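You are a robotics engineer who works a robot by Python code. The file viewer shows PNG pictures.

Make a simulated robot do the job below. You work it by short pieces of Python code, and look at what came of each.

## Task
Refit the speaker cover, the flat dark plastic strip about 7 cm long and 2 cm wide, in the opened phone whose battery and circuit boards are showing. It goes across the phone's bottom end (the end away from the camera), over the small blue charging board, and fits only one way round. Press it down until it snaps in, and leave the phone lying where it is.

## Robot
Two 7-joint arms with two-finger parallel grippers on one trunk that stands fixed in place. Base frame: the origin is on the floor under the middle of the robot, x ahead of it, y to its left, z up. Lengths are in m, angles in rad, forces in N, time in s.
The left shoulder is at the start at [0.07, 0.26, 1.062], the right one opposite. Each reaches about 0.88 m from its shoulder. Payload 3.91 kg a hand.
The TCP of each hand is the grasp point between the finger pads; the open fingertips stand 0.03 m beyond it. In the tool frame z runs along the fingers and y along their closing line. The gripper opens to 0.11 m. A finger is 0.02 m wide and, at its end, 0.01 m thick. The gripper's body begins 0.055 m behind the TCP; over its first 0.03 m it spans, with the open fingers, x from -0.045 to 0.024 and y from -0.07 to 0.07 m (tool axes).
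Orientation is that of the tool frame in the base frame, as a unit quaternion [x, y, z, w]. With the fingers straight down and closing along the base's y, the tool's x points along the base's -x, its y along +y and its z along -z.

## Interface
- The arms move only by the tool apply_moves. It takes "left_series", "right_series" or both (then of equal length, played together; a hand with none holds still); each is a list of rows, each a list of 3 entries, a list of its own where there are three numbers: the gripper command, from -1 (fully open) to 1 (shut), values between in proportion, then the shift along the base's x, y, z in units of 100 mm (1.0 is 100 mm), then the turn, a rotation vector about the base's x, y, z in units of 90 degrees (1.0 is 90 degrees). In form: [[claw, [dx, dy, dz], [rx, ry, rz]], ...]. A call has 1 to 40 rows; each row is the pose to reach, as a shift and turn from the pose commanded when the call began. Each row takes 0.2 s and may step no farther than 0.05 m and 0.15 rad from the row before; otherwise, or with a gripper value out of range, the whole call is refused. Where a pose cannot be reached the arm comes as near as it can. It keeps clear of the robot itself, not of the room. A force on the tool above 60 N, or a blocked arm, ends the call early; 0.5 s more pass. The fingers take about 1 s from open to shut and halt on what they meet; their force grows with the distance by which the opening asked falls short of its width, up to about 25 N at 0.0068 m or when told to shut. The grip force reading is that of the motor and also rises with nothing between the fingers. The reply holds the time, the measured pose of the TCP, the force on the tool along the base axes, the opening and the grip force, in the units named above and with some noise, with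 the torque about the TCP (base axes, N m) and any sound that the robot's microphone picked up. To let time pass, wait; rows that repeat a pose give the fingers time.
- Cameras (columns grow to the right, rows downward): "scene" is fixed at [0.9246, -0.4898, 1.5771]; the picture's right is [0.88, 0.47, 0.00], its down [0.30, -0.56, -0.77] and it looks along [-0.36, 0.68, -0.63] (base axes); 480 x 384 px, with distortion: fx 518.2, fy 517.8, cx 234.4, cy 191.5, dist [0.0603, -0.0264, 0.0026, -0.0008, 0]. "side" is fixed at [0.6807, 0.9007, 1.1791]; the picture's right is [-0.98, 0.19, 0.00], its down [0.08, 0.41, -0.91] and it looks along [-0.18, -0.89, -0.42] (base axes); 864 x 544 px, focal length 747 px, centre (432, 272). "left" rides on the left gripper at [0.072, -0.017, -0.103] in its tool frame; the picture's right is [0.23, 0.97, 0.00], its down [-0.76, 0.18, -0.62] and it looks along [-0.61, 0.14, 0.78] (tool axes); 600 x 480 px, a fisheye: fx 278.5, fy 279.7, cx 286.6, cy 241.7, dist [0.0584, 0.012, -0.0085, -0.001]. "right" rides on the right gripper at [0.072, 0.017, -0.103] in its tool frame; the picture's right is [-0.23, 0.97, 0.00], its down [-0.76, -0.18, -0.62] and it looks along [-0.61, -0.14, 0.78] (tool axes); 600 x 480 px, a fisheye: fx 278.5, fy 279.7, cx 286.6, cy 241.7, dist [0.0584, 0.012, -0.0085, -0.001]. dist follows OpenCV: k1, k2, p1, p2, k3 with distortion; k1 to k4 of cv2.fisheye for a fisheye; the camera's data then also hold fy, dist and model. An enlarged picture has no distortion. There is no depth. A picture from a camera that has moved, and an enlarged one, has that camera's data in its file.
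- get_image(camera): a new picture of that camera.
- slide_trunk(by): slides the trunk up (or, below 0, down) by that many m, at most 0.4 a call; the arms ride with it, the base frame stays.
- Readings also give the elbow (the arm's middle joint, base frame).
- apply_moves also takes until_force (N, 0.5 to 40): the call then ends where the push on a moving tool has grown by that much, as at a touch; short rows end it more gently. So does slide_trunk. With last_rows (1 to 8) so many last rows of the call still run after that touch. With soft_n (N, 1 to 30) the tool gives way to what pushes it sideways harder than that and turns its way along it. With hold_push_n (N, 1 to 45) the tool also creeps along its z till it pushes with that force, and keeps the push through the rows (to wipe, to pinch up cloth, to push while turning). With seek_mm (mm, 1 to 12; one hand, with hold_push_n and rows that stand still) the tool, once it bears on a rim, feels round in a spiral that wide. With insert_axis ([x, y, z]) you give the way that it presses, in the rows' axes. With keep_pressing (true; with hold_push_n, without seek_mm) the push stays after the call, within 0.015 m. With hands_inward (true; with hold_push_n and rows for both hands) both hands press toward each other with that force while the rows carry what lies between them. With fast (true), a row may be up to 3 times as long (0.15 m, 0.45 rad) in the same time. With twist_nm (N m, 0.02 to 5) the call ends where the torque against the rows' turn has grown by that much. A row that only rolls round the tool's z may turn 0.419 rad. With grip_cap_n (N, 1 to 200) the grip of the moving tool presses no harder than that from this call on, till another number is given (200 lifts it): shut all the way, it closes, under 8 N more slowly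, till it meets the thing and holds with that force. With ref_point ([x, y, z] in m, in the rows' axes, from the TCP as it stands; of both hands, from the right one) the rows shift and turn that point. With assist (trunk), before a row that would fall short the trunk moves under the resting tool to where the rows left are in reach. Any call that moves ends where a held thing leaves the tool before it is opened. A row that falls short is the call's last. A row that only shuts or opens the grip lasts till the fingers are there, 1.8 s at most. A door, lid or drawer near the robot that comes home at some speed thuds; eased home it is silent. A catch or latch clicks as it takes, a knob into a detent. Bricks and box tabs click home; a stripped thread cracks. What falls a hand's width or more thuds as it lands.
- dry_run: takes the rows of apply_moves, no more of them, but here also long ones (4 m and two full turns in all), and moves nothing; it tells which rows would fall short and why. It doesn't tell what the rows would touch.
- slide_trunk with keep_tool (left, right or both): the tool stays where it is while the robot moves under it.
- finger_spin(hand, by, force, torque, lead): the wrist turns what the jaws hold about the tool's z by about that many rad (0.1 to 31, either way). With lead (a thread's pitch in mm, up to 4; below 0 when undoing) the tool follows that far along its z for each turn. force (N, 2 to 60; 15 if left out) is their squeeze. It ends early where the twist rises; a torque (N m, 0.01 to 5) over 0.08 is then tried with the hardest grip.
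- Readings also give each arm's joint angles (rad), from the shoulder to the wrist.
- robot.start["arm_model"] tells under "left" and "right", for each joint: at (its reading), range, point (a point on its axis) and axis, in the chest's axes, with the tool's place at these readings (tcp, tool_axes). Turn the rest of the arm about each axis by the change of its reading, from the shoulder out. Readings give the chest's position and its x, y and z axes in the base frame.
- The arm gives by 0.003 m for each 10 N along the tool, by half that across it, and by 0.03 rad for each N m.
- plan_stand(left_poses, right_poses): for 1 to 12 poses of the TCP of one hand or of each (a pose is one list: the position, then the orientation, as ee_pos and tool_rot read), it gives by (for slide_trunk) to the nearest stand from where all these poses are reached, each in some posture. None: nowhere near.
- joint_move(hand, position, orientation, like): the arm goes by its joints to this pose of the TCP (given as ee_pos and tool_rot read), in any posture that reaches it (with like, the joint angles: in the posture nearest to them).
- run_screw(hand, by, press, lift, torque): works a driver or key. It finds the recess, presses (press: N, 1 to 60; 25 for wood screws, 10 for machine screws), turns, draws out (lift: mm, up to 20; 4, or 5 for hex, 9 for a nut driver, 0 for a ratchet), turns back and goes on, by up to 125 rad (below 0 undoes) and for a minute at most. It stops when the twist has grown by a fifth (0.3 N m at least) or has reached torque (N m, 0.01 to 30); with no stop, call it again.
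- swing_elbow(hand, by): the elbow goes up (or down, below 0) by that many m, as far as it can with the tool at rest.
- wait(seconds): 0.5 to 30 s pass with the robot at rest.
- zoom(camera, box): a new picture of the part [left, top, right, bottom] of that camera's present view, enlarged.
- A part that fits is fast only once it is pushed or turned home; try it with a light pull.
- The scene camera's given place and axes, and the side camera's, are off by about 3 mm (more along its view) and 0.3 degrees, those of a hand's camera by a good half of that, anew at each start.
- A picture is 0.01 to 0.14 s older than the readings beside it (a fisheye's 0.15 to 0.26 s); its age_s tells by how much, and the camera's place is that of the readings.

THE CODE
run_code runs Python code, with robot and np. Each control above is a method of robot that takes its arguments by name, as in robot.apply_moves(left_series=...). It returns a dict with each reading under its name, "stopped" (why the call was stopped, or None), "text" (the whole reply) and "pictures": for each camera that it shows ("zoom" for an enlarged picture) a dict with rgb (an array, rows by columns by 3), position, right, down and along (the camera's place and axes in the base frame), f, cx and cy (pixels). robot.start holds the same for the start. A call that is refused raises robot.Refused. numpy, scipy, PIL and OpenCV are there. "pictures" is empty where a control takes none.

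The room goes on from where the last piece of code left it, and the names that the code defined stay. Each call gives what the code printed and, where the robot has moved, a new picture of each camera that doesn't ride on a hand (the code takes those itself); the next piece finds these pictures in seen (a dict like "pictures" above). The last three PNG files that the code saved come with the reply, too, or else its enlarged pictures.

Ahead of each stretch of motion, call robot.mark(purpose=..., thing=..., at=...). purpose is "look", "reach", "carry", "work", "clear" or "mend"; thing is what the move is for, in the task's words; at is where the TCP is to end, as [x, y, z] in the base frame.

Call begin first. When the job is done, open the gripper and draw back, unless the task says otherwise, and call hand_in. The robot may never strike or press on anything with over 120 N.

Request:
begin()

```text
The code runs in /workdir/runs/start0.
time_s: 0.0
left_ee_pos: [0.4328, 0.4479, 0.9874]
left_tool_rot: [-0.001, 1.0, 0.001, -0.001]
left_wrist_force: [-0.2, 0.1, 0.4]
left_moment: [0.01, -0.03, -0.02]
left_width: 0.11
left_finger_force: 0.0
left_joint angles: [-0.391, 2.342, 0.393, 1.965, -1.152, 0.592, 2.402]
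left_elbow: [0.1996, 0.5225, 1.3016]
right_ee_pos: [0.4574, 0.015, 0.9551]
right_tool_rot: [0.0, 1.0, 0.0, 0.0]
right_wrist_force: [-0.2, 0.4, 0.7]
right_moment: [-0.01, 0.03, -0.01]
right_width: 0.11
right_finger_force: 0.2
right_joint angles: [2.166, -0.031, -1.84, 1.702, -1.201, 0.552, -2.958]
right_elbow: [0.3874, -0.2175, 1.268]
trunk travel left (down, up): [-0.572, 0.368]
chest position: [-0.0009, -0.001, 1.0617]
chest axes: [[1.0, 0.0004, -0.0002], [-0.0004, 1.0, -0.0002], [0.0002, 0.0002, 1.0]]
at 0 s; pictures: scene, side
```

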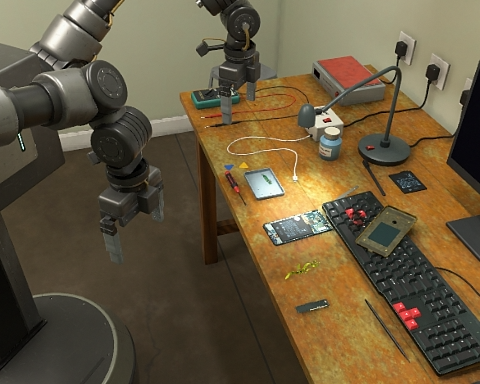

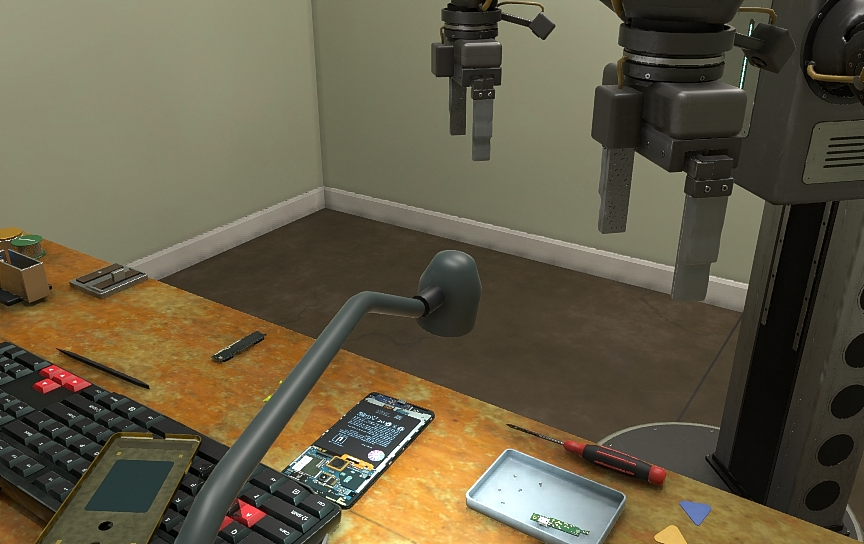

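```python
from PIL import Image
import cv2
def save(p,name):
    Image.fromarray(np.asarray(p['rgb']).astype(np.uint8)).save(name)
print(robot.start.keys())
a=robot.zoom(camera='side',box=[270,380,450,520]); print(a['text']); zs1=a['pictures']['zoom']; save(zs1,'z1.png')
print({k:v for k,v in zs1.items() if k!='rgb'}, zs1['rgb'].shape)
a=robot.zoom(camera='side',box=[190,310,290,385]); zs2=a['pictures']['zoom']; save(zs2,'z2.png')
a=robot.zoom(camera='scene',box=[280,280,345,332]); zs3=a['pictures']['zoom']; save(zs3,'z3.png')
print(robot.start['arm_model'])
```

```text
dict_keys(['stopped', 'text', 'time_s', 'left_ee_pos', 'left_tool_rot', 'left_wrist_force', 'left_moment', 'left_width', 'left_finger_force', 'left_joint angles', 'left_elbow', 'right_ee_pos', 'right_tool_rot', 'right_wrist_force', 'right_moment', 'right_width', 'right_finger_force', 'right_joint angles', 'right_elbow', 'trunk travel left (down, up)', 'chest position', 'chest axes', 'pictures', 'arm_model'])
3.89 times; it has an f, cx and cy of its own
{'position': array([0.6807, 0.9007, 1.1791]), 'right': array([-0.981 ,  0.1942,  0.    ]), 'down': array([ 0.0822,  0.415 , -0.9061]), 'along': array([-0.176 , -0.8888, -0.4231]), 'f': 2903.8, 'cx': 711.8, 'cy': -419.7, 'age_s': 0.085} (544, 864, 3)
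{'left': {'at': [-0.39043, 2.34188, 0.39357, 1.96454, -1.15262, 0.59167, 2.40175], 'range': [[-1.15192, 2.96706], [-0.40143, 2.56563], [-2.56563, 2.56563], [0.03491, 2.51327], [-1.46608, 1.46608], [-2.00713, 2.00713], [-3.00197, 3.00197]], 'point': [[0.0698, 0.1876, 0.0001], [0.0698, 0.2599, 0.0001], [0.0999, 0.3413, 0.0733], [0.1999, 0.523, 0.241], [0.4008, 0.4192, 0.1801], [0.4327, 0.4484, 0.1158], [0.4327, 0.4484, 0.0608]], 'axis': [[0.0, -1.0, -0.0002], [0.9248, 0.0001, -0.3805], [-0.2651, -0.7171, -0.6446], [0.1025, 0.6438, -0.7583], [-0.6127, -0.5597, -0.558], [-0.6745, 0.7383, 0.0], [-0.0002, -0.0002, 1.0]], 'slides': [False, False, False, False, False, False, False], 'tcp': [0.4327, 0.4484, -0.0742], 'tool_axes': [[-1.0, -0.0005, -0.0002], [-0.0005, 1.0, 0.0002], [0.0002, 0.0002, -1.0]]}, 'right': {'at': [2.16613, -0.03072, -1.83993, 1.70187, -1.20131, 0.5524, -2.95781], 'range': [[-1.15192, 2.96706], [-0.40143, 2.56563], [-2.56563, 2.56563], [0.03491, 2.51327], [-1.46608, 1.46608], [-2.00713, 2.00713], [-3.00197, 3.00197]], 'point': [[0.0698, -0.188, 0.0], [0.0698, -0.2604, 0.0], [0.1638, -0.2569, 0.0637], [0.3868, -0.2189, 0.2048], [0.4164, 0.0067, 0.1497], [0.4564, 0.0141, 0.0837], [0.4564, 0.0141, 0.0287]], 'axis': [[0.0, -1.0, -0.0002], [0.5609, 0.0002, -0.8279], [0.8275, 0.0306, 0.5606], [-0.5474, 0.2656, 0.7936], [0.8367, 0.1563, 0.5249], [-0.1833, 0.9831, -0.0005], [0.0003, -0.0004, -1.0]], 'slides': [False, False, False, False, False, False, False], 'tcp': [0.4564, 0.0141, -0.1063], 'tool_axes': [[-1.0, -0.0006, -0.0003], [-0.0006, 1.0, -0.0004], [0.0003, -0.0004, -1.0]]}}
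at 0 s; pictures: z1.png, z2.png, z3.png
```

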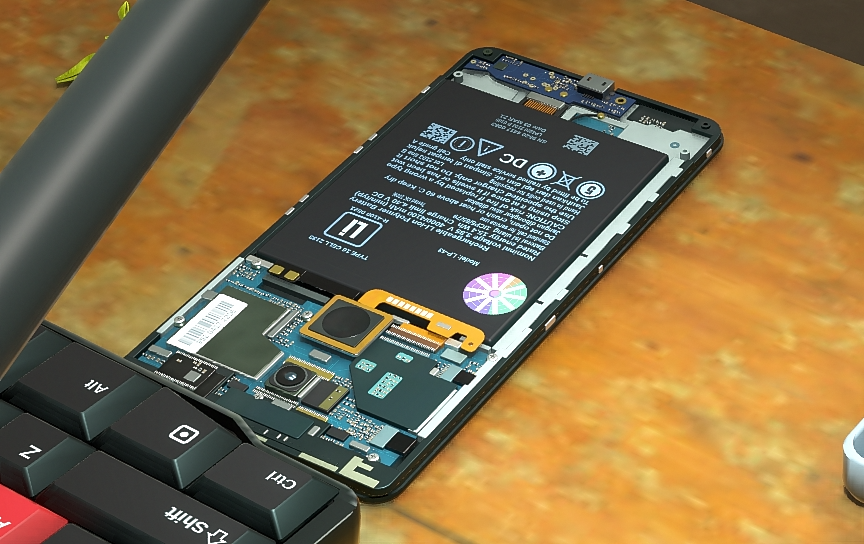

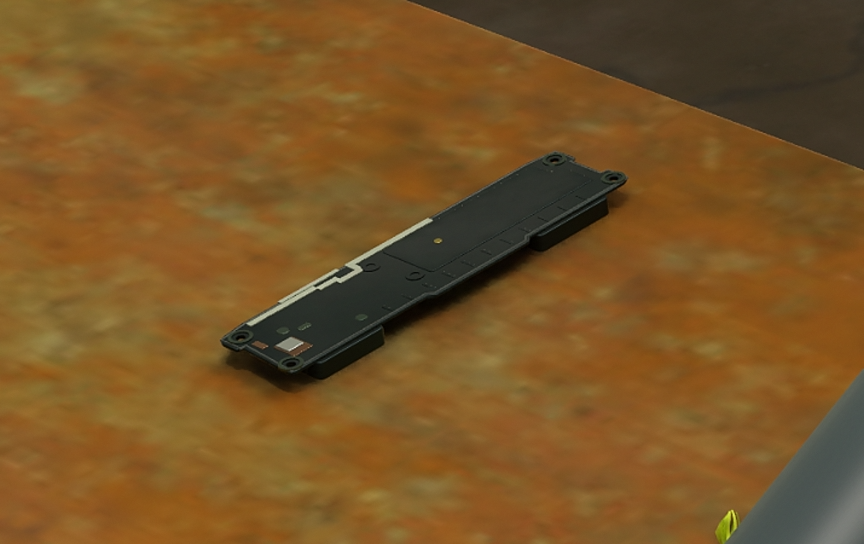

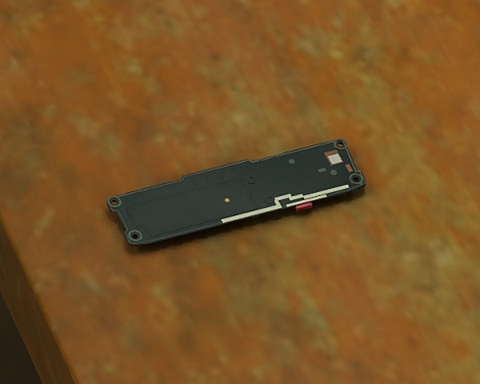

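```python
a=robot.zoom(camera='side',box=[355,380,445,437]); zs4=a['pictures']['zoom']; save(zs4,'z1.png')
a=robot.zoom(camera='scene',box=[255,195,340,263]); zs5=a['pictures']['zoom']; Image.fromarray(zs5['rgb']).resize((960,768),Image.LANCZOS).save('z2.png')
L=robot.get_image(camera='left')['pictures']['left'];R=robot.get_image(camera='right')['pictures']['right']
Image.fromarray(np.hstack([L['rgb'],R['rgb']])).save('z3.png')
print({k:v for k,v in R.items() if k!='rgb'})
for z in (zs2,zs3,zs4,zs5): print({k:v for k,v in z.items() if k!='rgb'})
```

```text
{'position': array([0.3841, 0.0332, 1.0589]), 'right': array([ 0.2253,  0.9743, -0.    ]), 'down': array([ 0.7618, -0.1761,  0.6234]), 'along': array([ 0.6074, -0.1405, -0.7818]), 'f': 278.5, 'cx': 286.6, 'cy': 241.7, 'fy': 279.7, 'dist': array([ 0.0584,  0.012 , -0.0085, -0.001 ]), 'model': 'fisheye', 'age_s': 0.173}
{'position': array([0.6807, 0.9007, 1.1791]), 'right': array([-0.981 ,  0.1942,  0.    ]), 'down': array([ 0.0822,  0.415 , -0.9061]), 'along': array([-0.176 , -0.8888, -0.4231]), 'f': 5420.5, 'cx': 1824.6, 'cy': -275.6, 'age_s': 0.085}
{'position': array([ 0.9246, -0.4898,  1.5771]), 'right': array([0.8823, 0.4706, 0.    ]), 'down': array([ 0.2986, -0.5597, -0.773 ]), 'along': array([-0.3638,  0.6821, -0.6344]), 'f': 3842.6, 'cx': -336.5, 'cy': -652.3, 'age_s': 0.077}
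{'position': array([0.6807, 0.9007, 1.1791]), 'right': array([-0.981 ,  0.1942,  0.    ]), 'down': array([ 0.0822,  0.415 , -0.9061]), 'along': array([-0.176 , -0.8888, -0.4231]), 'f': 7132.3, 'cx': 737.4, 'cy': -1030.7, 'age_s': 0.085}
{'position': array([ 0.9246, -0.4898,  1.5771]), 'right': array([0.8823, 0.4706, 0.    ]), 'down': array([ 0.2986, -0.5597, -0.773 ]), 'along': array([-0.3638,  0.6821, -0.6344]), 'f': 2929.8, 'cx': -116.2, 'cy': -19.5, 'age_s': 0.077}
at 0 s; pictures: z1.png, z2.png, z3.png
```

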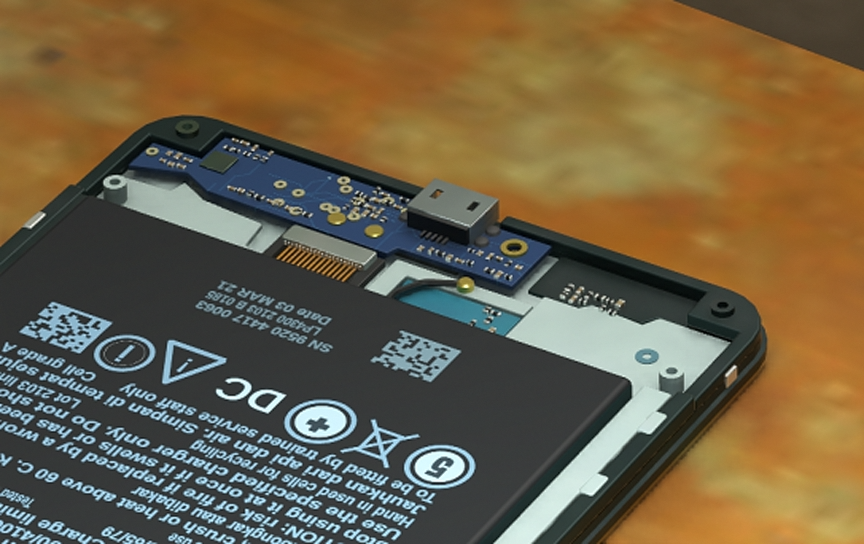

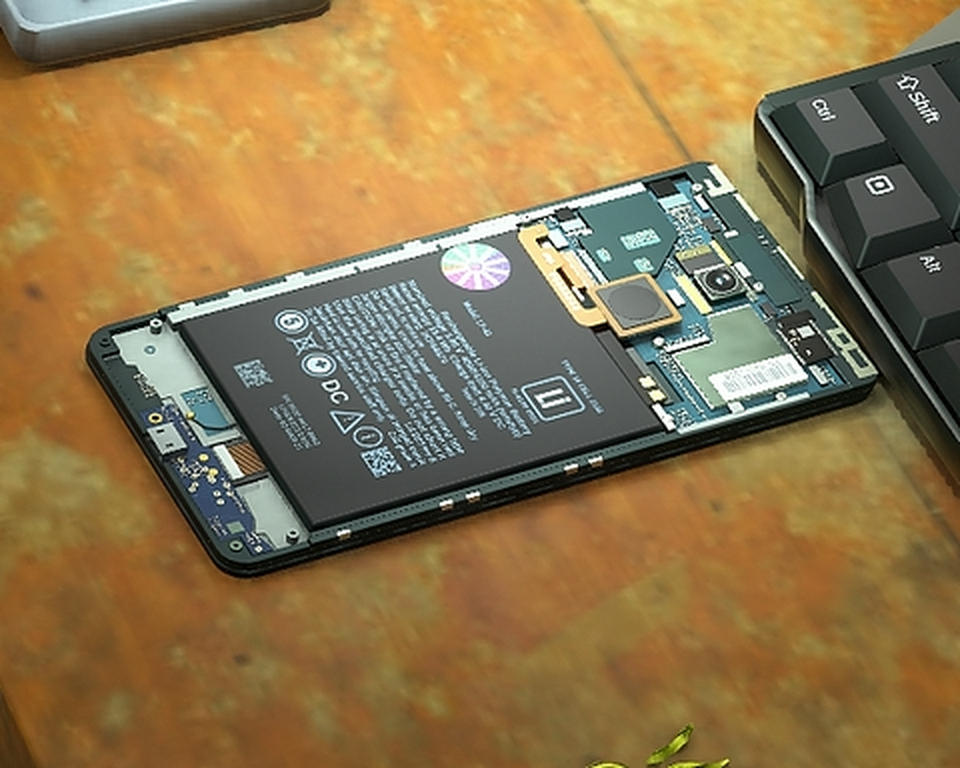

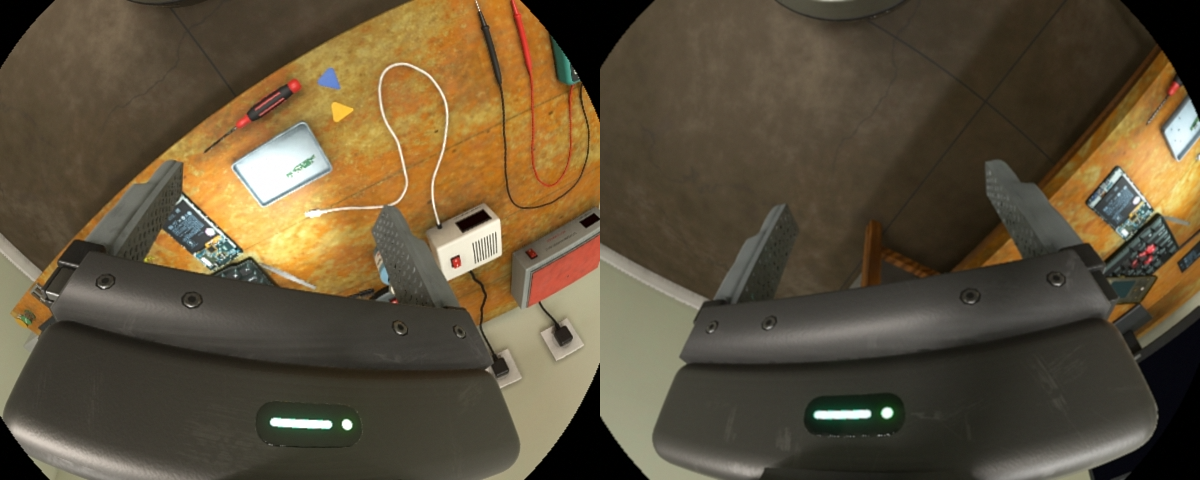

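```python
def ray(p,u,v):
    if p.get('model')=='fisheye':
        K=np.array([[p['f'],0,p['cx']],[0,p['fy'],p['cy']],[0,0,1]])
        x,y=cv2.fisheye.undistortPoints(np.array([[[u,v]]],float),K,np.array(p['dist']))[0,0]
    elif 'dist' in p:
        K=np.array([[p['f'],0,p['cx']],[0,p['fy'],p['cy']],[0,0,1]])
        x,y=cv2.undistortPoints(np.array([[[u,v]]],float),K,np.array(p['dist']))[0,0]
    else:
        x=(u-p['cx'])/p['f']; y=(v-p['cy'])/p.get('fy',p['f'])
    d=x*p['right']+y*p['down']+p['along']
    return np.array(p['position']),d/np.linalg.norm(d)
def tri(*rs):
    A=np.zeros((3,3));b=np.zeros(3)
    for o,d in rs:
        M=np.eye(3)-np.outer(d,d);A+=M;b+=M@o
    X=np.linalg.solve(A,b)
    return X,[np.linalg.norm(np.cross(X-o,d)) for o,d in rs]
def onz(p,u,v,z):
    o,d=ray(p,u,v);return o+d*(z-o[2])/d[2]
def proj(p,X):
    d=np.asarray(X,float)-p['position'];c=np.array([d@p['right'],d@p['down'],d@p['along']])
    if p.get('model')=='fisheye':
        K=np.array([[p['f'],0,p['cx']],[0,p['fy'],p['cy']],[0,0,1]])
        return cv2.fisheye.distortPoints(np.array([[c[:2]/c[2]]]),K,np.array(p['dist']))[0,0]
    if 'dist' in p:
        K=np.array([[p['f'],0,p['cx']],[0,p['fy'],p['cy']],[0,0,1]])
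        return cv2.projectPoints(c[None],np.zeros(3),np.zeros(3),K,np.array(p['dist']))[0][0,0]
    return np.array([p['cx']+p['f']*c[0]/c[2],p['cy']+p['f']*c[1]/c[2]])
np.set_printoptions(precision=4,suppress=True)
ph_s=dict(A=(186,127),B=(722,305),C=(114,182),D=(671,373))
ph_c=dict(A=(236,545),B=(105,343),C=(293,535),D=(156,323))
PH={}
for k in 'ABCD':
    X,e=tri(ray(zs4,*ph_s[k]),ray(zs5,ph_c[k][0]/2-.25,ph_c[k][1]/2-.25));PH[k]=X;print(k,X,np.round(e,4))
cv_s=dict(a=(240,337),b=(555,158),c=(291,363),d=(613,177))
cv_c=dict(a=(355,179),b=(134,236),c=(340,144),d=(114,203))
CV={}
for k in 'abcd':
    X,e=tri(ray(zs2,*cv_s[k]),ray(zs3,*cv_c[k]));CV[k]=X;print(k,X,np.round(e,4))
import itertools
for D in (PH,CV):
    print({i+j:round(float(np.linalg.norm(D[i]-D[j]))*1000,1) for i,j in itertools.combinations(D,2)})
a=robot.zoom(camera='side',box=[205,322,275,370]); zs6=a['pictures']['zoom']; save(zs6,'z1.png')
a=robot.zoom(camera='scene',box=[292,290,332,322]); zs7=a['pictures']['zoom']; Image.fromarray(zs7['rgb']).resize((960,768),Image.LANCZOS).save('z2.png')
a=robot.zoom(camera='scene',box=[255,217,295,249]); zs8=a['pictures']['zoom']; Image.fromarray(zs8['rgb']).resize((960,768),Image.LANCZOS).save('z3.png')
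```

```text
A [0.6178 0.2784 0.7543] [0.0018 0.0018]
B [0.5692 0.3196 0.7538] [0.0022 0.0022]
C [0.6264 0.2865 0.7541] [0.0019 0.0019]
D [0.5762 0.3298 0.7539] [0.0019 0.0019]
a [0.7791 0.1734 0.7536] [0.0012 0.0012]
b [0.734  0.1281 0.7539] [0.0015 0.0015]
c [0.7713 0.1826 0.7537] [0.0014 0.0014]
d [0.725  0.1357 0.7537] [0.0016 0.0016]
{'AB': 63.7, 'AC': 11.8, 'AD': 66.2, 'BC': 66.1, 'BD': 12.3, 'CD': 66.3}
{'ab': 63.9, 'ac': 12.1, 'ad': 65.9, 'bc': 66.1, 'bd': 11.8, 'cd': 65.9}
at 0 s; pictures: z1.png, z2.png, z3.png
```

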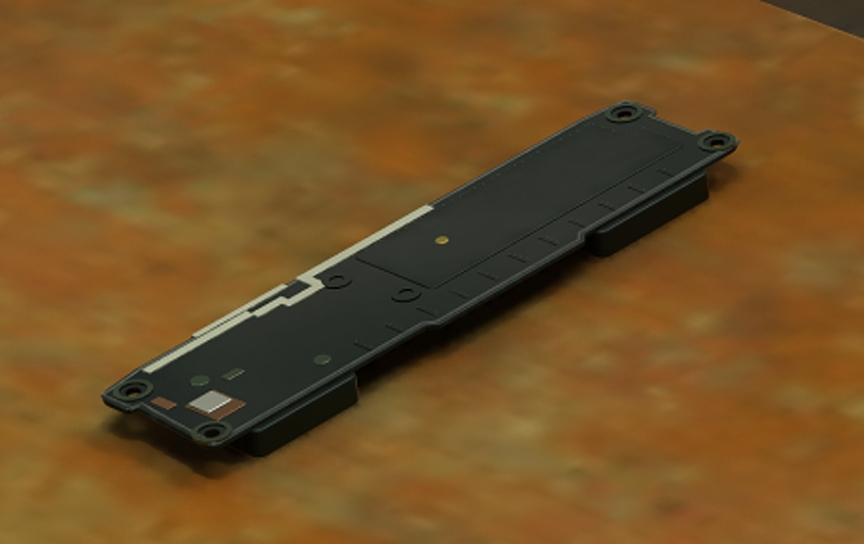

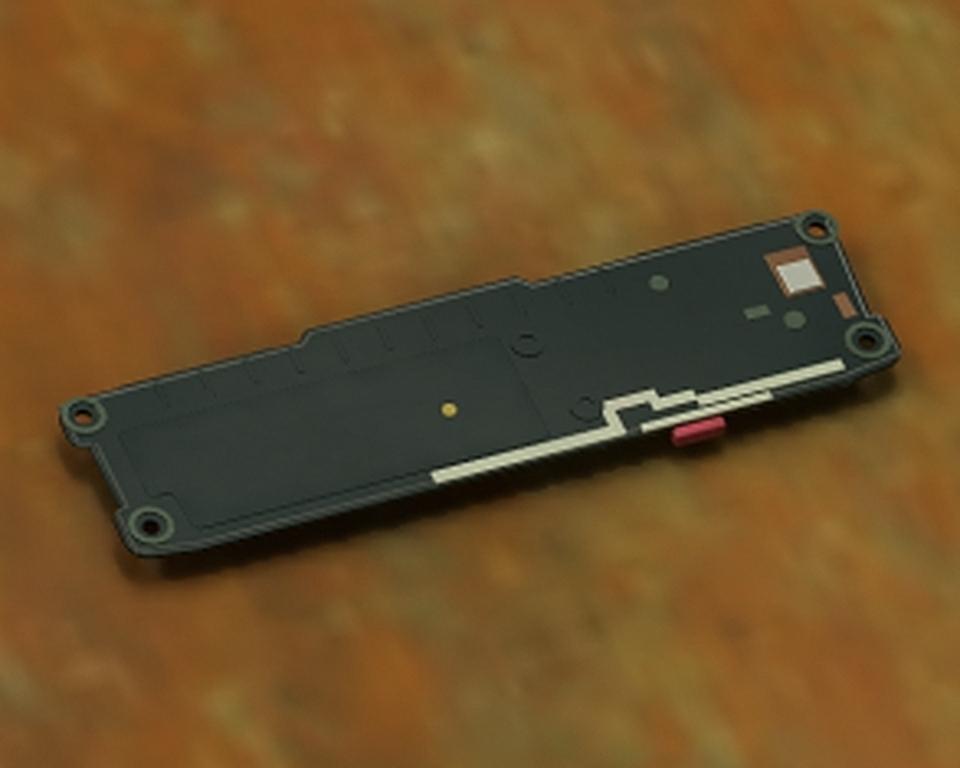

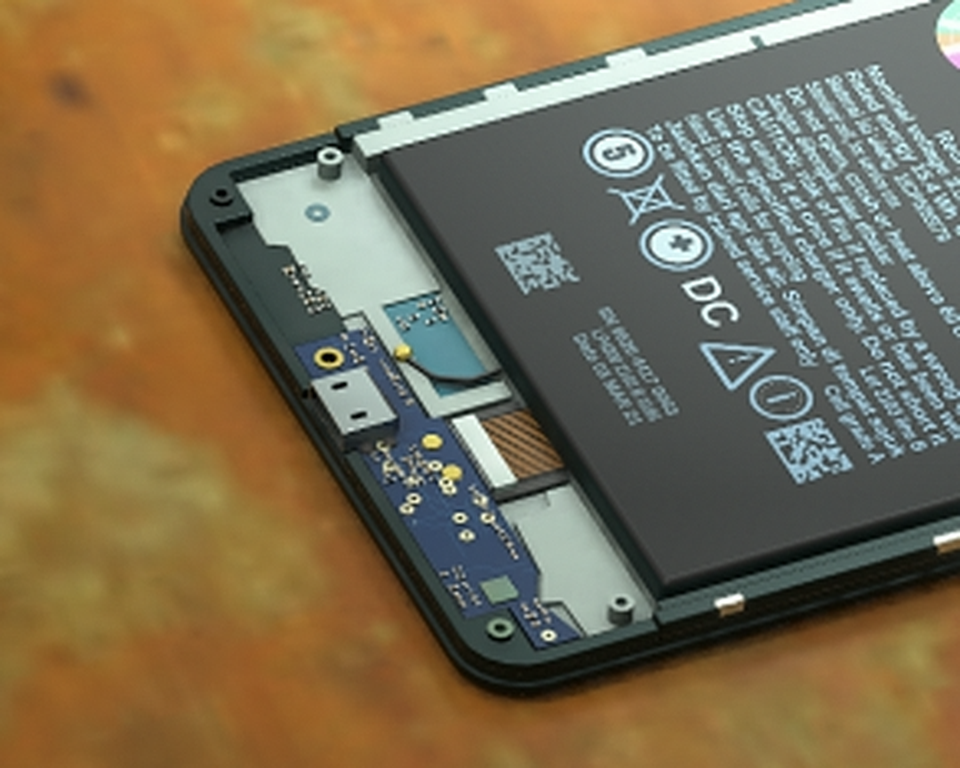

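```python
S0=robot.start['pictures']['side'];C0=robot.start['pictures']['scene']
print({k:v for k,v in C0.items() if k!='rgb'})
print('lamp head',tri(ray(S0,450,295),ray(C0,307,115)))
print('lamp elbow',tri(ray(S0,365,300),ray(C0,338,95)))
def h(p): return (p[0]/2-.25,p[1]/2-.25)
pts={'A':((186,127),(500,628)),'B':((722,305),(221,194)),'C':((114,182),(621,603)),'D':((671,373),(330,156)),
'QR1':((415,356),(537,263)),'QR2':((60,324),(808,451)),'five':((441,467),(619,152)),'plus':((320,425),(677,245)),'gold ring':((513,246),(328,357)),'blue ring':((647,356),(317,213)),'coax':((465,284),(402,351)),'gold1':((373,230),(431,441)),'usbhole1':((473,205),(339,385)),'usbhole2':((436,192),(359,415)),'batt corner':((630,380),(388,157))}
for k,(s,c) in pts.items():
    X,e=tri(ray(zs4,*s),ray(zs8,*h(c)));print(k,X,np.round(e,4))
pts2={'a':((131,389),(867,340)),'b':((624,113),(150,525)),'c':((211,431),(816,228)),'d':((717,141),(83,414)),'gold':((442,240),(449,410)),'dot':((322,359),(659,283)),'tab1':((437,324),(521,278)),'tab2':((580,240),(308,332))}
for k,(s,c) in pts2.items():
    X,e=tri(ray(zs6,*s),ray(zs7,*h(c)));print(k,X,np.round(e,4))
a=robot.zoom(camera='side',box=[580,170,760,315]); z=a['pictures']['zoom']; zf1=z; save(z,'z1.png')
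a=robot.zoom(camera='scene',box=[205,70,285,134]); z=a['pictures']['zoom']; zf2=z; Image.fromarray(z['rgb']).resize((960,768),Image.LANCZOS).save('z2.png')
a=robot.zoom(camera='scene',box=[200,40,440,232]); z=a['pictures']['zoom']; Image.fromarray(z['rgb']).resize((960,768),Image.LANCZOS).save('z3.png')
```

```text
{'position': array([ 0.9246, -0.4898,  1.5771]), 'right': array([0.8823, 0.4706, 0.    ]), 'down': array([ 0.2986, -0.5597, -0.773 ]), 'along': array([-0.3638,  0.6821, -0.6344]), 'f': 518.2, 'cx': 234.4, 'cy': 191.5, 'fy': 517.8, 'dist': array([ 0.0603, -0.0264,  0.0026, -0.0008,  0.    ]), 'model': 'radial', 'age_s': 0.077}
lamp head (array([0.5885, 0.4882, 0.965 ]), [np.float64(0.0012805161950954352), np.float64(0.00128051619509545)])
lamp elbow (array([0.6426, 0.5456, 0.9986]), [np.float64(0.004550592920599867), np.float64(0.004550592920599962)])
A [0.6178 0.2784 0.7543] [0.0018 0.0018]
B [0.5692 0.3199 0.754 ] [0.002 0.002]
C [0.6264 0.2867 0.7542] [0.0018 0.0018]
D [0.5762 0.3298 0.7539] [0.002 0.002]
QR1 [0.6008 0.324  0.7554] [0.0019 0.0019]
QR2 [0.6345 0.3121 0.7557] [0.0016 0.0016]
five [0.6012 0.3421 0.7553] [0.002 0.002]
plus [0.6116 0.3329 0.7551] [0.0019 0.0019]
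gold ring [0.5878 0.3048 0.7534] [0.0019 0.0019]
blue ring [0.5776 0.3239 0.7519] [0.0021 0.0021]
coax [0.5935 0.3094 0.7527] [0.0019 0.0019]
gold1 [0.6013 0.299  0.7533] [0.0019 0.0019]
usbhole1 [0.5911 0.2998 0.7554] [0.002 0.002]
usbhole2 [0.5945 0.2969 0.7555] [0.002 0.002]
batt corner [0.5811 0.3316 0.7548] [0.0024 0.0024]
a [0.7792 0.1734 0.7538] [0.0012 0.0012]
b [0.734  0.1283 0.7538] [0.0015 0.0015]
c [0.7713 0.1825 0.7537] [0.0013 0.0013]
d [0.7248 0.1361 0.7538] [0.0016 0.0016]
gold [0.7512 0.1506 0.7538] [0.0015 0.0015]
dot [0.7617 0.171  0.7536] [0.0014 0.0014]
tab1 [0.7513 0.1663 0.7534] [0.0016 0.0016]
tab2 [0.7379 0.1528 0.7535] [0.0015 0.0015]
at 0 s; pictures: z1.png, z2.png, z3.png
```

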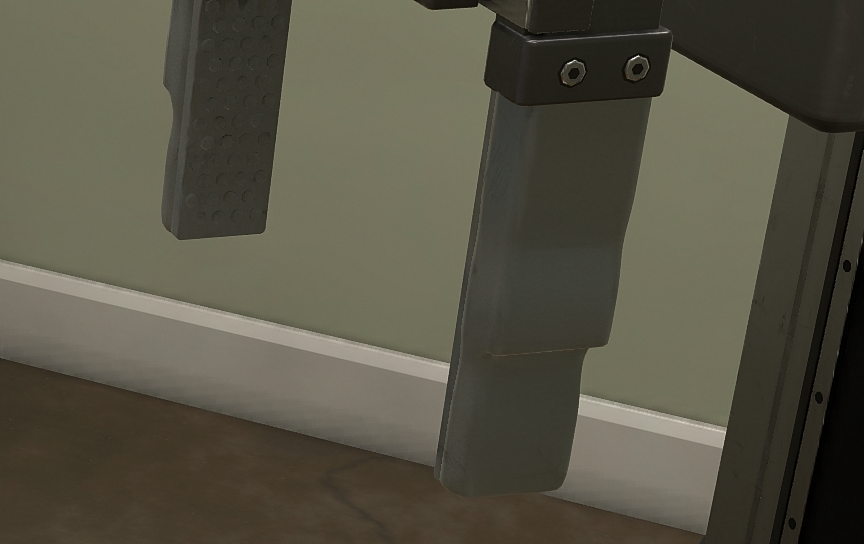

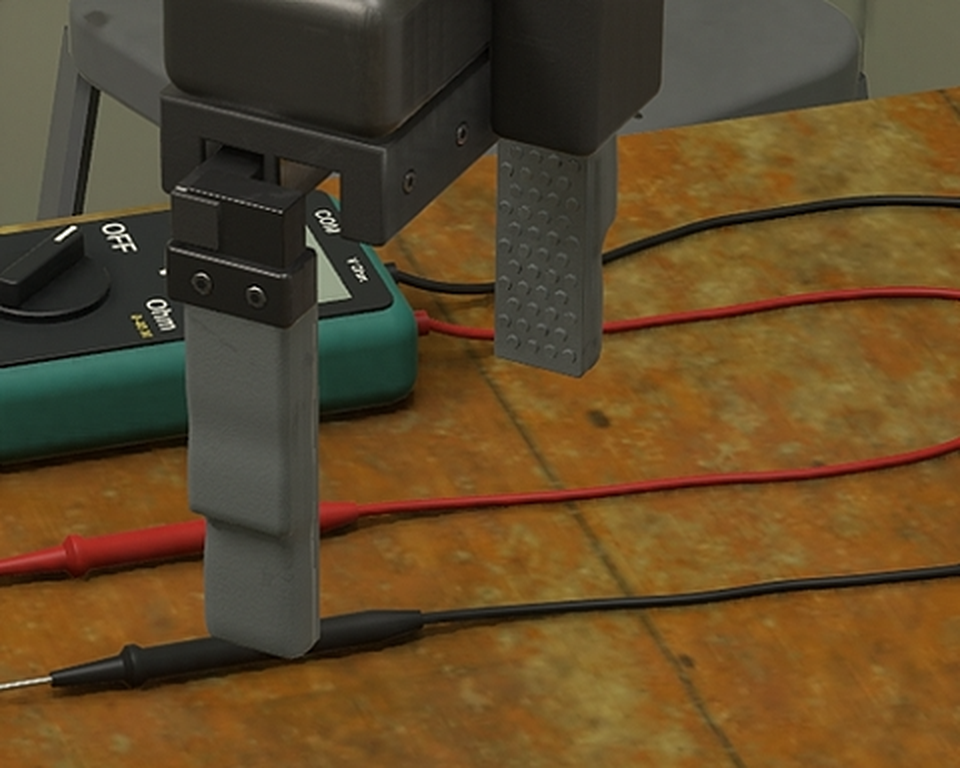

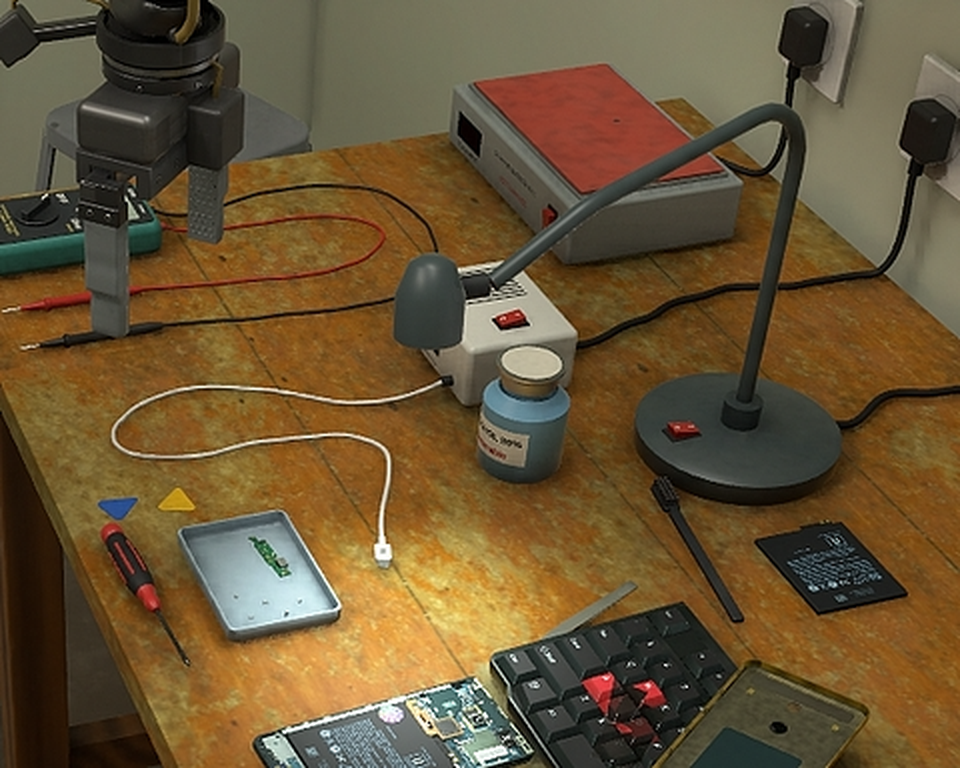

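```python
from scipy.spatial.transform import Rotation as Rot
st=robot.start
def toolpt(r,hand,p):
    return np.array(r[hand+'_ee_pos'])+Rot.from_quat(r[hand+'_tool_rot']).apply(p)
print(st['left_ee_pos'],st['left_tool_rot'])
for sx in (-1,1):
    X=toolpt(st,'left',[sx*.01,-.055,.03]);print('side',X,proj(zf1,X))
    X=toolpt(st,'left',[sx*.01,.055,.03]);print('scene',X,proj(zf2,X)*2+.5)
a=robot.zoom(camera='side',box=[420,90,520,170]); zf3=a['pictures']['zoom']; save(zf3,'z1.png')
a=robot.zoom(camera='scene',box=[85,190,185,270]); zf4=a['pictures']['zoom']; Image.fromarray(zf4['rgb']).resize((960,768),Image.LANCZOS).save('z2.png')
for sx in (-1,1):
    X=toolpt(st,'right',[sx*.01,-.055,.03]);print('side',X,proj(zf3,X))
    X=toolpt(st,'right',[sx*.01,.055,.03]);print('scene',X,proj(zf4,X)*2+.5)
print([proj(R,PH[k]) for k in PH])
a=robot.zoom(camera='right',box=[470,155,560,227]); zr1=a['pictures']['zoom']; Image.fromarray(zr1['rgb']).resize((1200,960),Image.LANCZOS).save('z3.png')
print([proj(zr1,PH[k])*2+.5 for k in PH])
p0=np.array(st['left_ee_pos'])
def row(g,p,yaw,p0,yaw0): return [float(g),[float(x) for x in (np.array(p)-p0)*10],[0,0,float((yaw-yaw0)/90)]]
d=robot.dry_run(left_series=[row(0,[0.52,0.30,0.93],20,p0,0),row(0,[0.752,0.155,0.82],45,p0,0),row(0,[0.752,0.155,0.78],45,p0,0),row(0,[0.752,0.155,0.82],45,p0,0),row(0,[0.597,0.304,0.82],-40.5,p0,0),row(0,[0.597,0.304,0.785],-40.5,p0,0)]);print(d['text'])
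```

```text
[0.4328, 0.4479, 0.9874] [-0.001, 1.0, 0.001, -0.001]
side [0.4428 0.393  0.9573] [182.6453 242.9644]
scene [0.4426 0.503  0.9575] [562.3525 356.7923]
side [0.4228 0.3929 0.9573] [271.9047 235.7455]
scene [0.4226 0.5029 0.9575] [473.3909 333.4389]
side [ 0.4674 -0.04    0.9251] [311.1871 316.8031]
scene [0.4674 0.07   0.9251] [706.4633 296.2417]
side [ 0.4474 -0.04    0.9251] [411.9553 311.6102]
scene [0.4474 0.07   0.9251] [621.2429 263.4545]
[array([486.8181, 203.7576]), array([515.1247, 170.425 ]), array([490.1086, 207.7517]), array([519.5792, 174.0666])]
[array([175.5991, 769.2425]), array([523.1113, 472.058 ]), array([208.1357, 798.9269]), array([574.2283, 498.1476])]
left hand would fall short: row 2, 3, 4, 5, 6 (row 2: joint 1, 2, 5, 7 at its end (1 is at the shoulder); short by 0.247 m and 0.367 rad; another posture of the arm reaches the last pose; with assist the robot looks for a place from which the rows are in reach)
at 0 s; pictures: scene, side, z1.png, z2.png, z3.png
```

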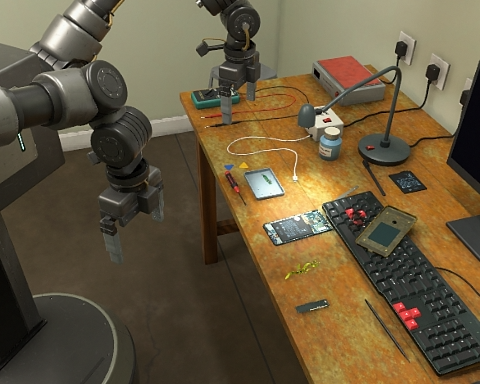

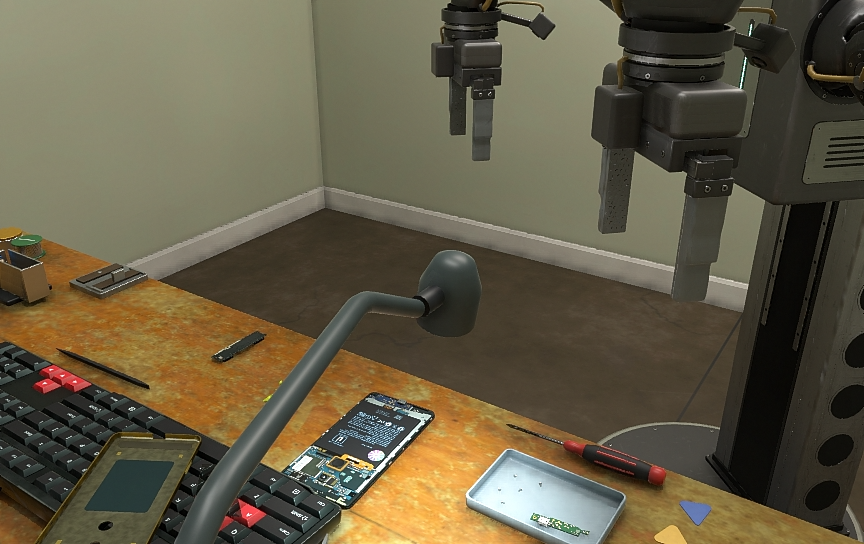

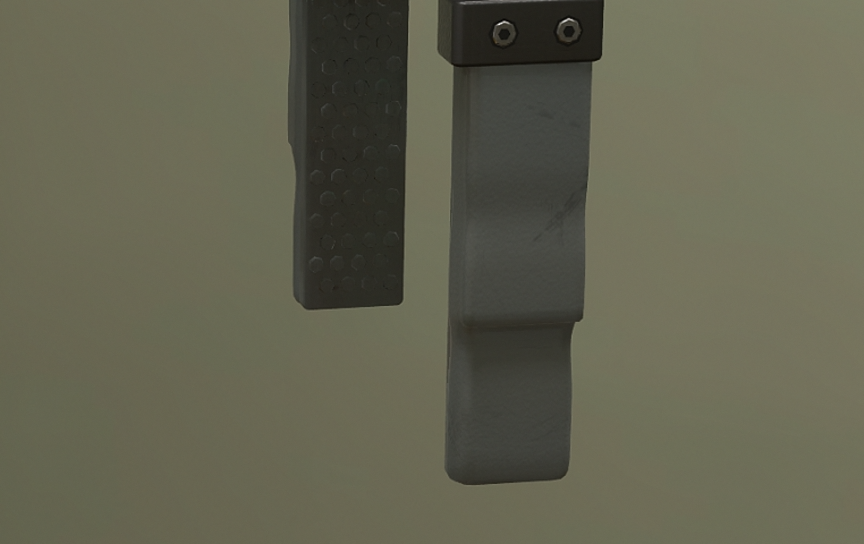

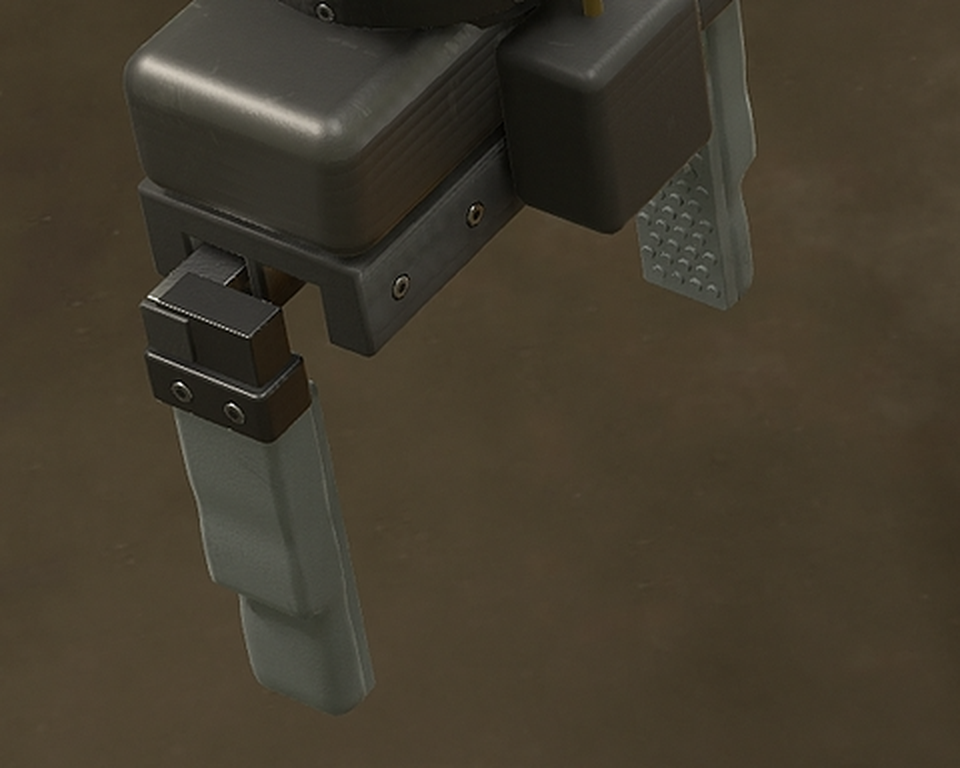

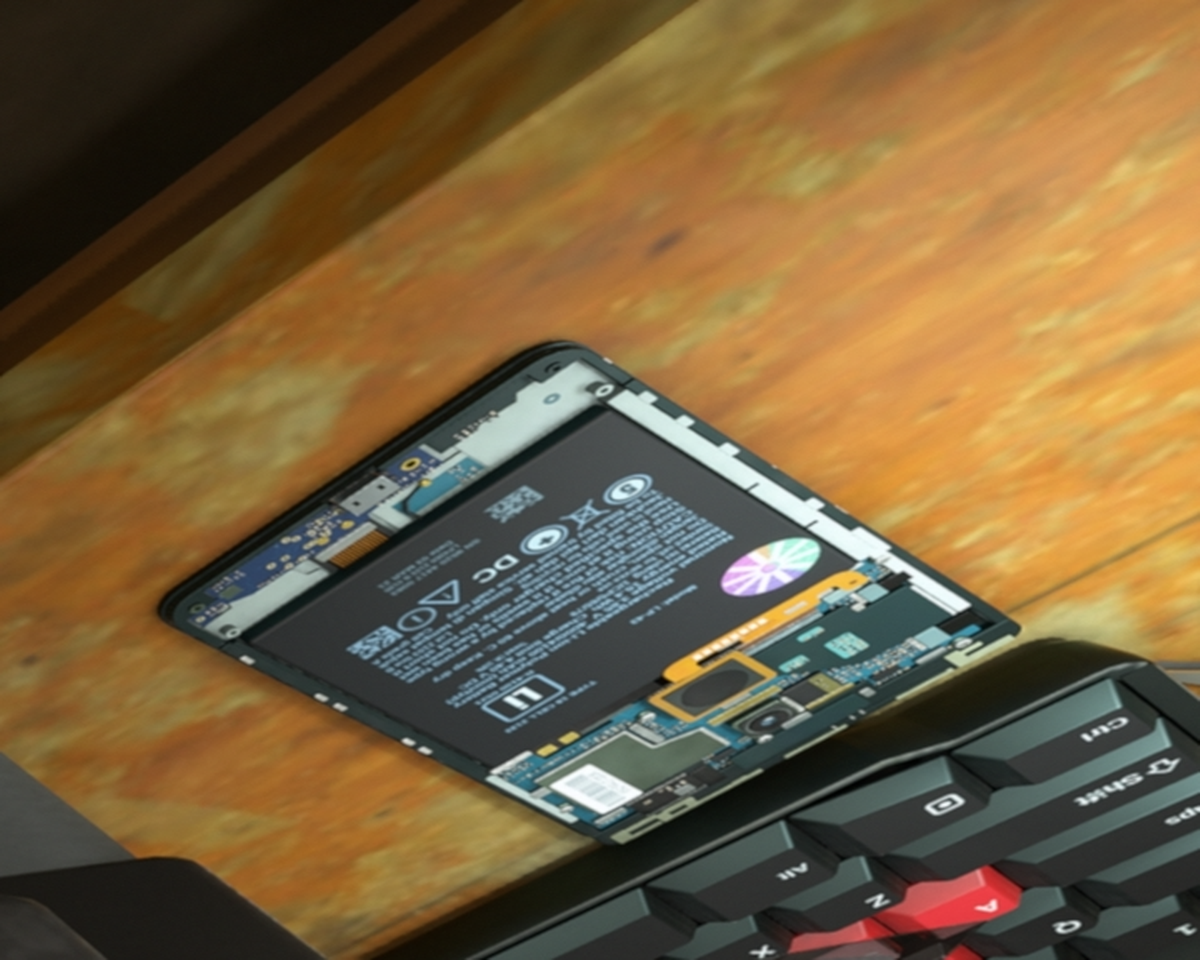

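```python
print(zr1['rgb'].shape)
pr=np.array(st['right_ee_pos'])
def plan(p0,y1,n=6):
    pc=np.array([0.752,0.155,0.82]);pp=np.array([0.597,0.304,0.82])
    rows=[row(0,p0+(pc-p0)*t,y1*t,p0,0) for t in np.linspace(0,1,n+1)[1:]]
    rows+=[row(0,pc-[0,0,.04],y1,p0,0),row(0,pc,y1,p0,0),row(0,(pc+pp)/2,y1-43,p0,0),row(0,pp,y1-85.5,p0,0),row(0,pp-[0,0,.036],y1-85.5,p0,0)]
    return rows
for y1 in (45,-135,-45):
    print('L',y1,robot.dry_run(left_series=plan(p0,y1))['text'])
    print('R',y1,robot.dry_run(right_series=plan(pr,y1))['text'])
def quat(yaw): return (Rot.from_euler('z',yaw,degrees=True)*Rot.from_quat([0,1,0,0])).as_quat()
for y1 in (45,-135):
    poses=[[0.752,0.155,0.78,*map(float,quat(y1))],[0.597,0.304,0.785,*map(float,quat(y1-85.5))]]
    print(robot.plan_stand(left_poses=poses)['text']);print(robot.plan_stand(right_poses=poses)['text'])
```

```text
(600, 600, 3)
L 45 left hand would fall short: row 3, 4, 5, 6, 7, 8, 9, 10, 11 (row 3: joint 1, 2, 5 at its end (1 is at the shoulder); short by 0.013 m and 0.017 rad; another posture of the arm reaches the last pose; with assist the robot looks for a place from which the rows are in reach)
R 45 right hand would fall short: row 2, 3, 4, 5, 6, 7, 8, 9, 10, 11 (row 2: the arm would meet the robot's body; short by 0.031 m and 0.07 rad; no clear posture reaches the last pose from here; with assist the robot looks for a place from which the rows are in reach)
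L -135 left hand would fall short: row 3, 4, 5, 6, 7, 8, 9, 10, 11 (row 3: joint 1, 2, 5 at its end (1 is at the shoulder); short by 0.018 m and 0.087 rad; another posture of the arm reaches the last pose; with assist the robot looks for a place from which the rows are in reach)
R -135 right hand would fall short: row 3, 4, 5, 6, 7, 8, 9, 10, 11 (row 3: joint 2 at its end (1 is at the shoulder); short by 0.023 m and 0.14 rad; no clear posture reaches the last pose from here; with assist the robot looks for a place from which the rows are in reach)
L -45 left hand would fall short: row 3, 4, 5, 6, 7, 8, 9, 10, 11 (row 3: joint 1, 2, 5 at its end (1 is at the shoulder); short by 0.013 m and 0.017 rad; another posture of the arm reaches the last pose; with assist the robot looks for a place from which the rows are in reach)
R -45 right hand would fall short: row 3, 4, 5, 6, 7, 8, 9, 10, 11 (row 3: the arm would meet the robot's body; short by 0.023 m and 0.052 rad; no clear posture reaches the last pose from here; with assist the robot looks for a place from which the rows are in reach)
by: None
by: None
by: None
by: None
at 0 s; pictures: scene, side
```

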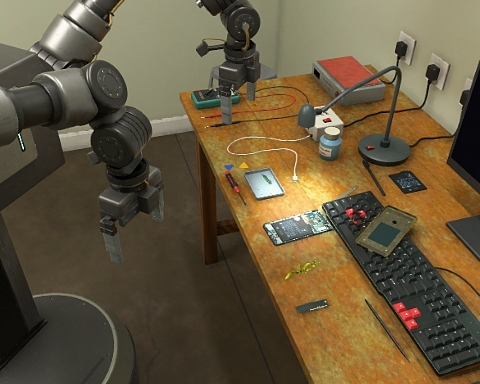

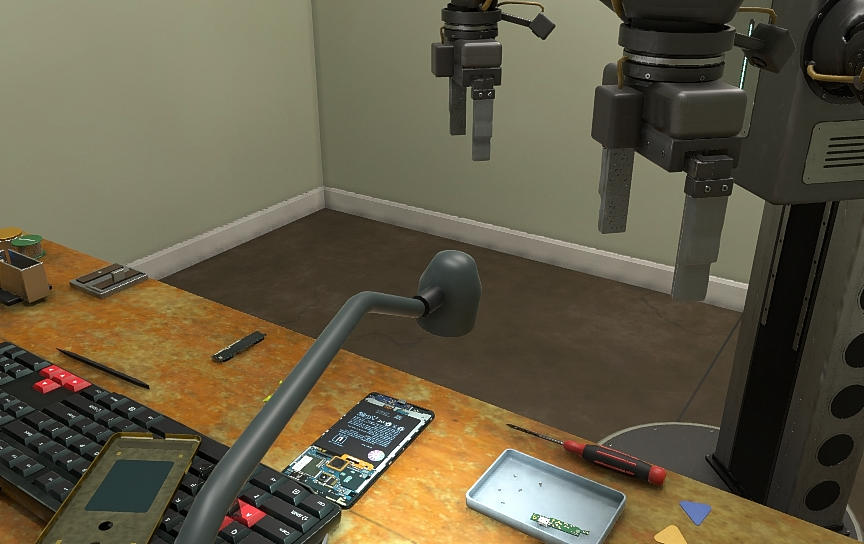

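```python
from scipy.optimize import least_squares
AM=st['arm_model']
def fk(q,hand='left',chest=None):
    m=AM[hand]; chest=np.array(st['chest position']) if chest is None else np.array(chest)
    Rm=np.eye(3);t=np.zeros(3);P=[]
    for i in range(7):
        p=np.array(m['point'][i]);ax=np.array(m['axis'][i]);ax=ax/np.linalg.norm(ax)
        P.append(Rm@p+t+chest)
        Ri=Rot.from_rotvec(ax*(q[i]-m['at'][i])).as_matrix()
        t=t+Rm@(p-Ri@p);Rm=Rm@Ri
    return Rm@np.array(m['tcp'])+t+chest,Rm@np.array(m['tool_axes']).T,np.array(P)
q0=np.array(st['left_joint angles'])
print(fk(q0))
for j4 in (0.035,0.2,0.4,0.6,0.8,1.0,1.2):
    q=q0.copy();q[3]=j4;_,_,P=fk(q);print(j4,np.linalg.norm(P[5]-P[1]))
def ik(p,Rm,qs,hand='left',chest=None,w=1e-3):
    lo,hi=np.array(AM[hand]['range']).T
    def f(q):
        a,b,_=fk(q,hand,chest);return np.r_[(a-p),0.2*Rot.from_matrix(b@Rm.T).as_rotvec(),w*(q-qs)]
    s=least_squares(f,np.clip(qs,lo+.011,hi-.011),bounds=(lo+.01,hi-.01));return s.x,np.linalg.norm(s.fun[:3]),np.linalg.norm(s.fun[3:6])/.2
rng=np.random.default_rng(0)
lo,hi=np.array(AM['left']['range']).T
for yaw in (-40.5,139.5):
    print('phone',yaw)
    for i in range(14):
        q,e,er=ik(np.array([0.597,0.304,0.785]),Rot.from_quat(quat(yaw)).as_matrix(),rng.uniform(lo,hi) if i else q0,w=1e-4)
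        if e<1e-3 and er<.01: print(q.round(2),fk(q)[2][3])
```

```text
(array([0.4316, 0.4473, 0.9871]), array([[-1.    , -0.0004, -0.001 ],
       [-0.0004,  1.    , -0.0001],
       [ 0.001 , -0.0001, -1.    ]]), array([[0.0689, 0.1866, 1.0618],
       [0.0689, 0.2589, 1.0618],
       [0.099 , 0.3403, 1.135 ],
       [0.1992, 0.522 , 1.3026],
       [0.4   , 0.4182, 1.2415],
       [0.4318, 0.4474, 1.1771],
       [0.4318, 0.4474, 1.1221]]))
0.035 0.6469232987813746
0.2 0.6490087983384877
0.4 0.645873168733958
0.6 0.6365672153950379
0.8 0.6211965979365103
1.0 0.5999375474309486
1.2 0.5730377925246225
phone -40.5
[ 1.64  0.57 -1.76  1.34 -1.44  0.09  1.64] [0.4043 0.436  1.0801]
[ 1.63  0.57 -1.73  1.34 -1.46  0.08  1.63] [0.4043 0.4364 1.0763]
phone 139.5
[ 1.75 -0.37  1.99  1.4   1.25  0.23 -0.16] [0.4283 0.1484 1.1149]
[ 1.99 -0.21  2.56  1.51  0.7   0.46 -0.44] [0.4211 0.1983 1.1903]
[ 1.63  0.57 -1.73  1.34 -1.46  0.08 -1.51] [0.4042 0.4364 1.0763]
[ 1.99  0.39 -2.56  1.49 -0.78  0.44 -1.19] [0.4054 0.3873 1.1821]
[ 1.98 -0.22  2.53  1.5   0.72  0.45 -0.42] [0.4215 0.1953 1.1876]
at 0 s; pictures: none, as the robot has not moved
```

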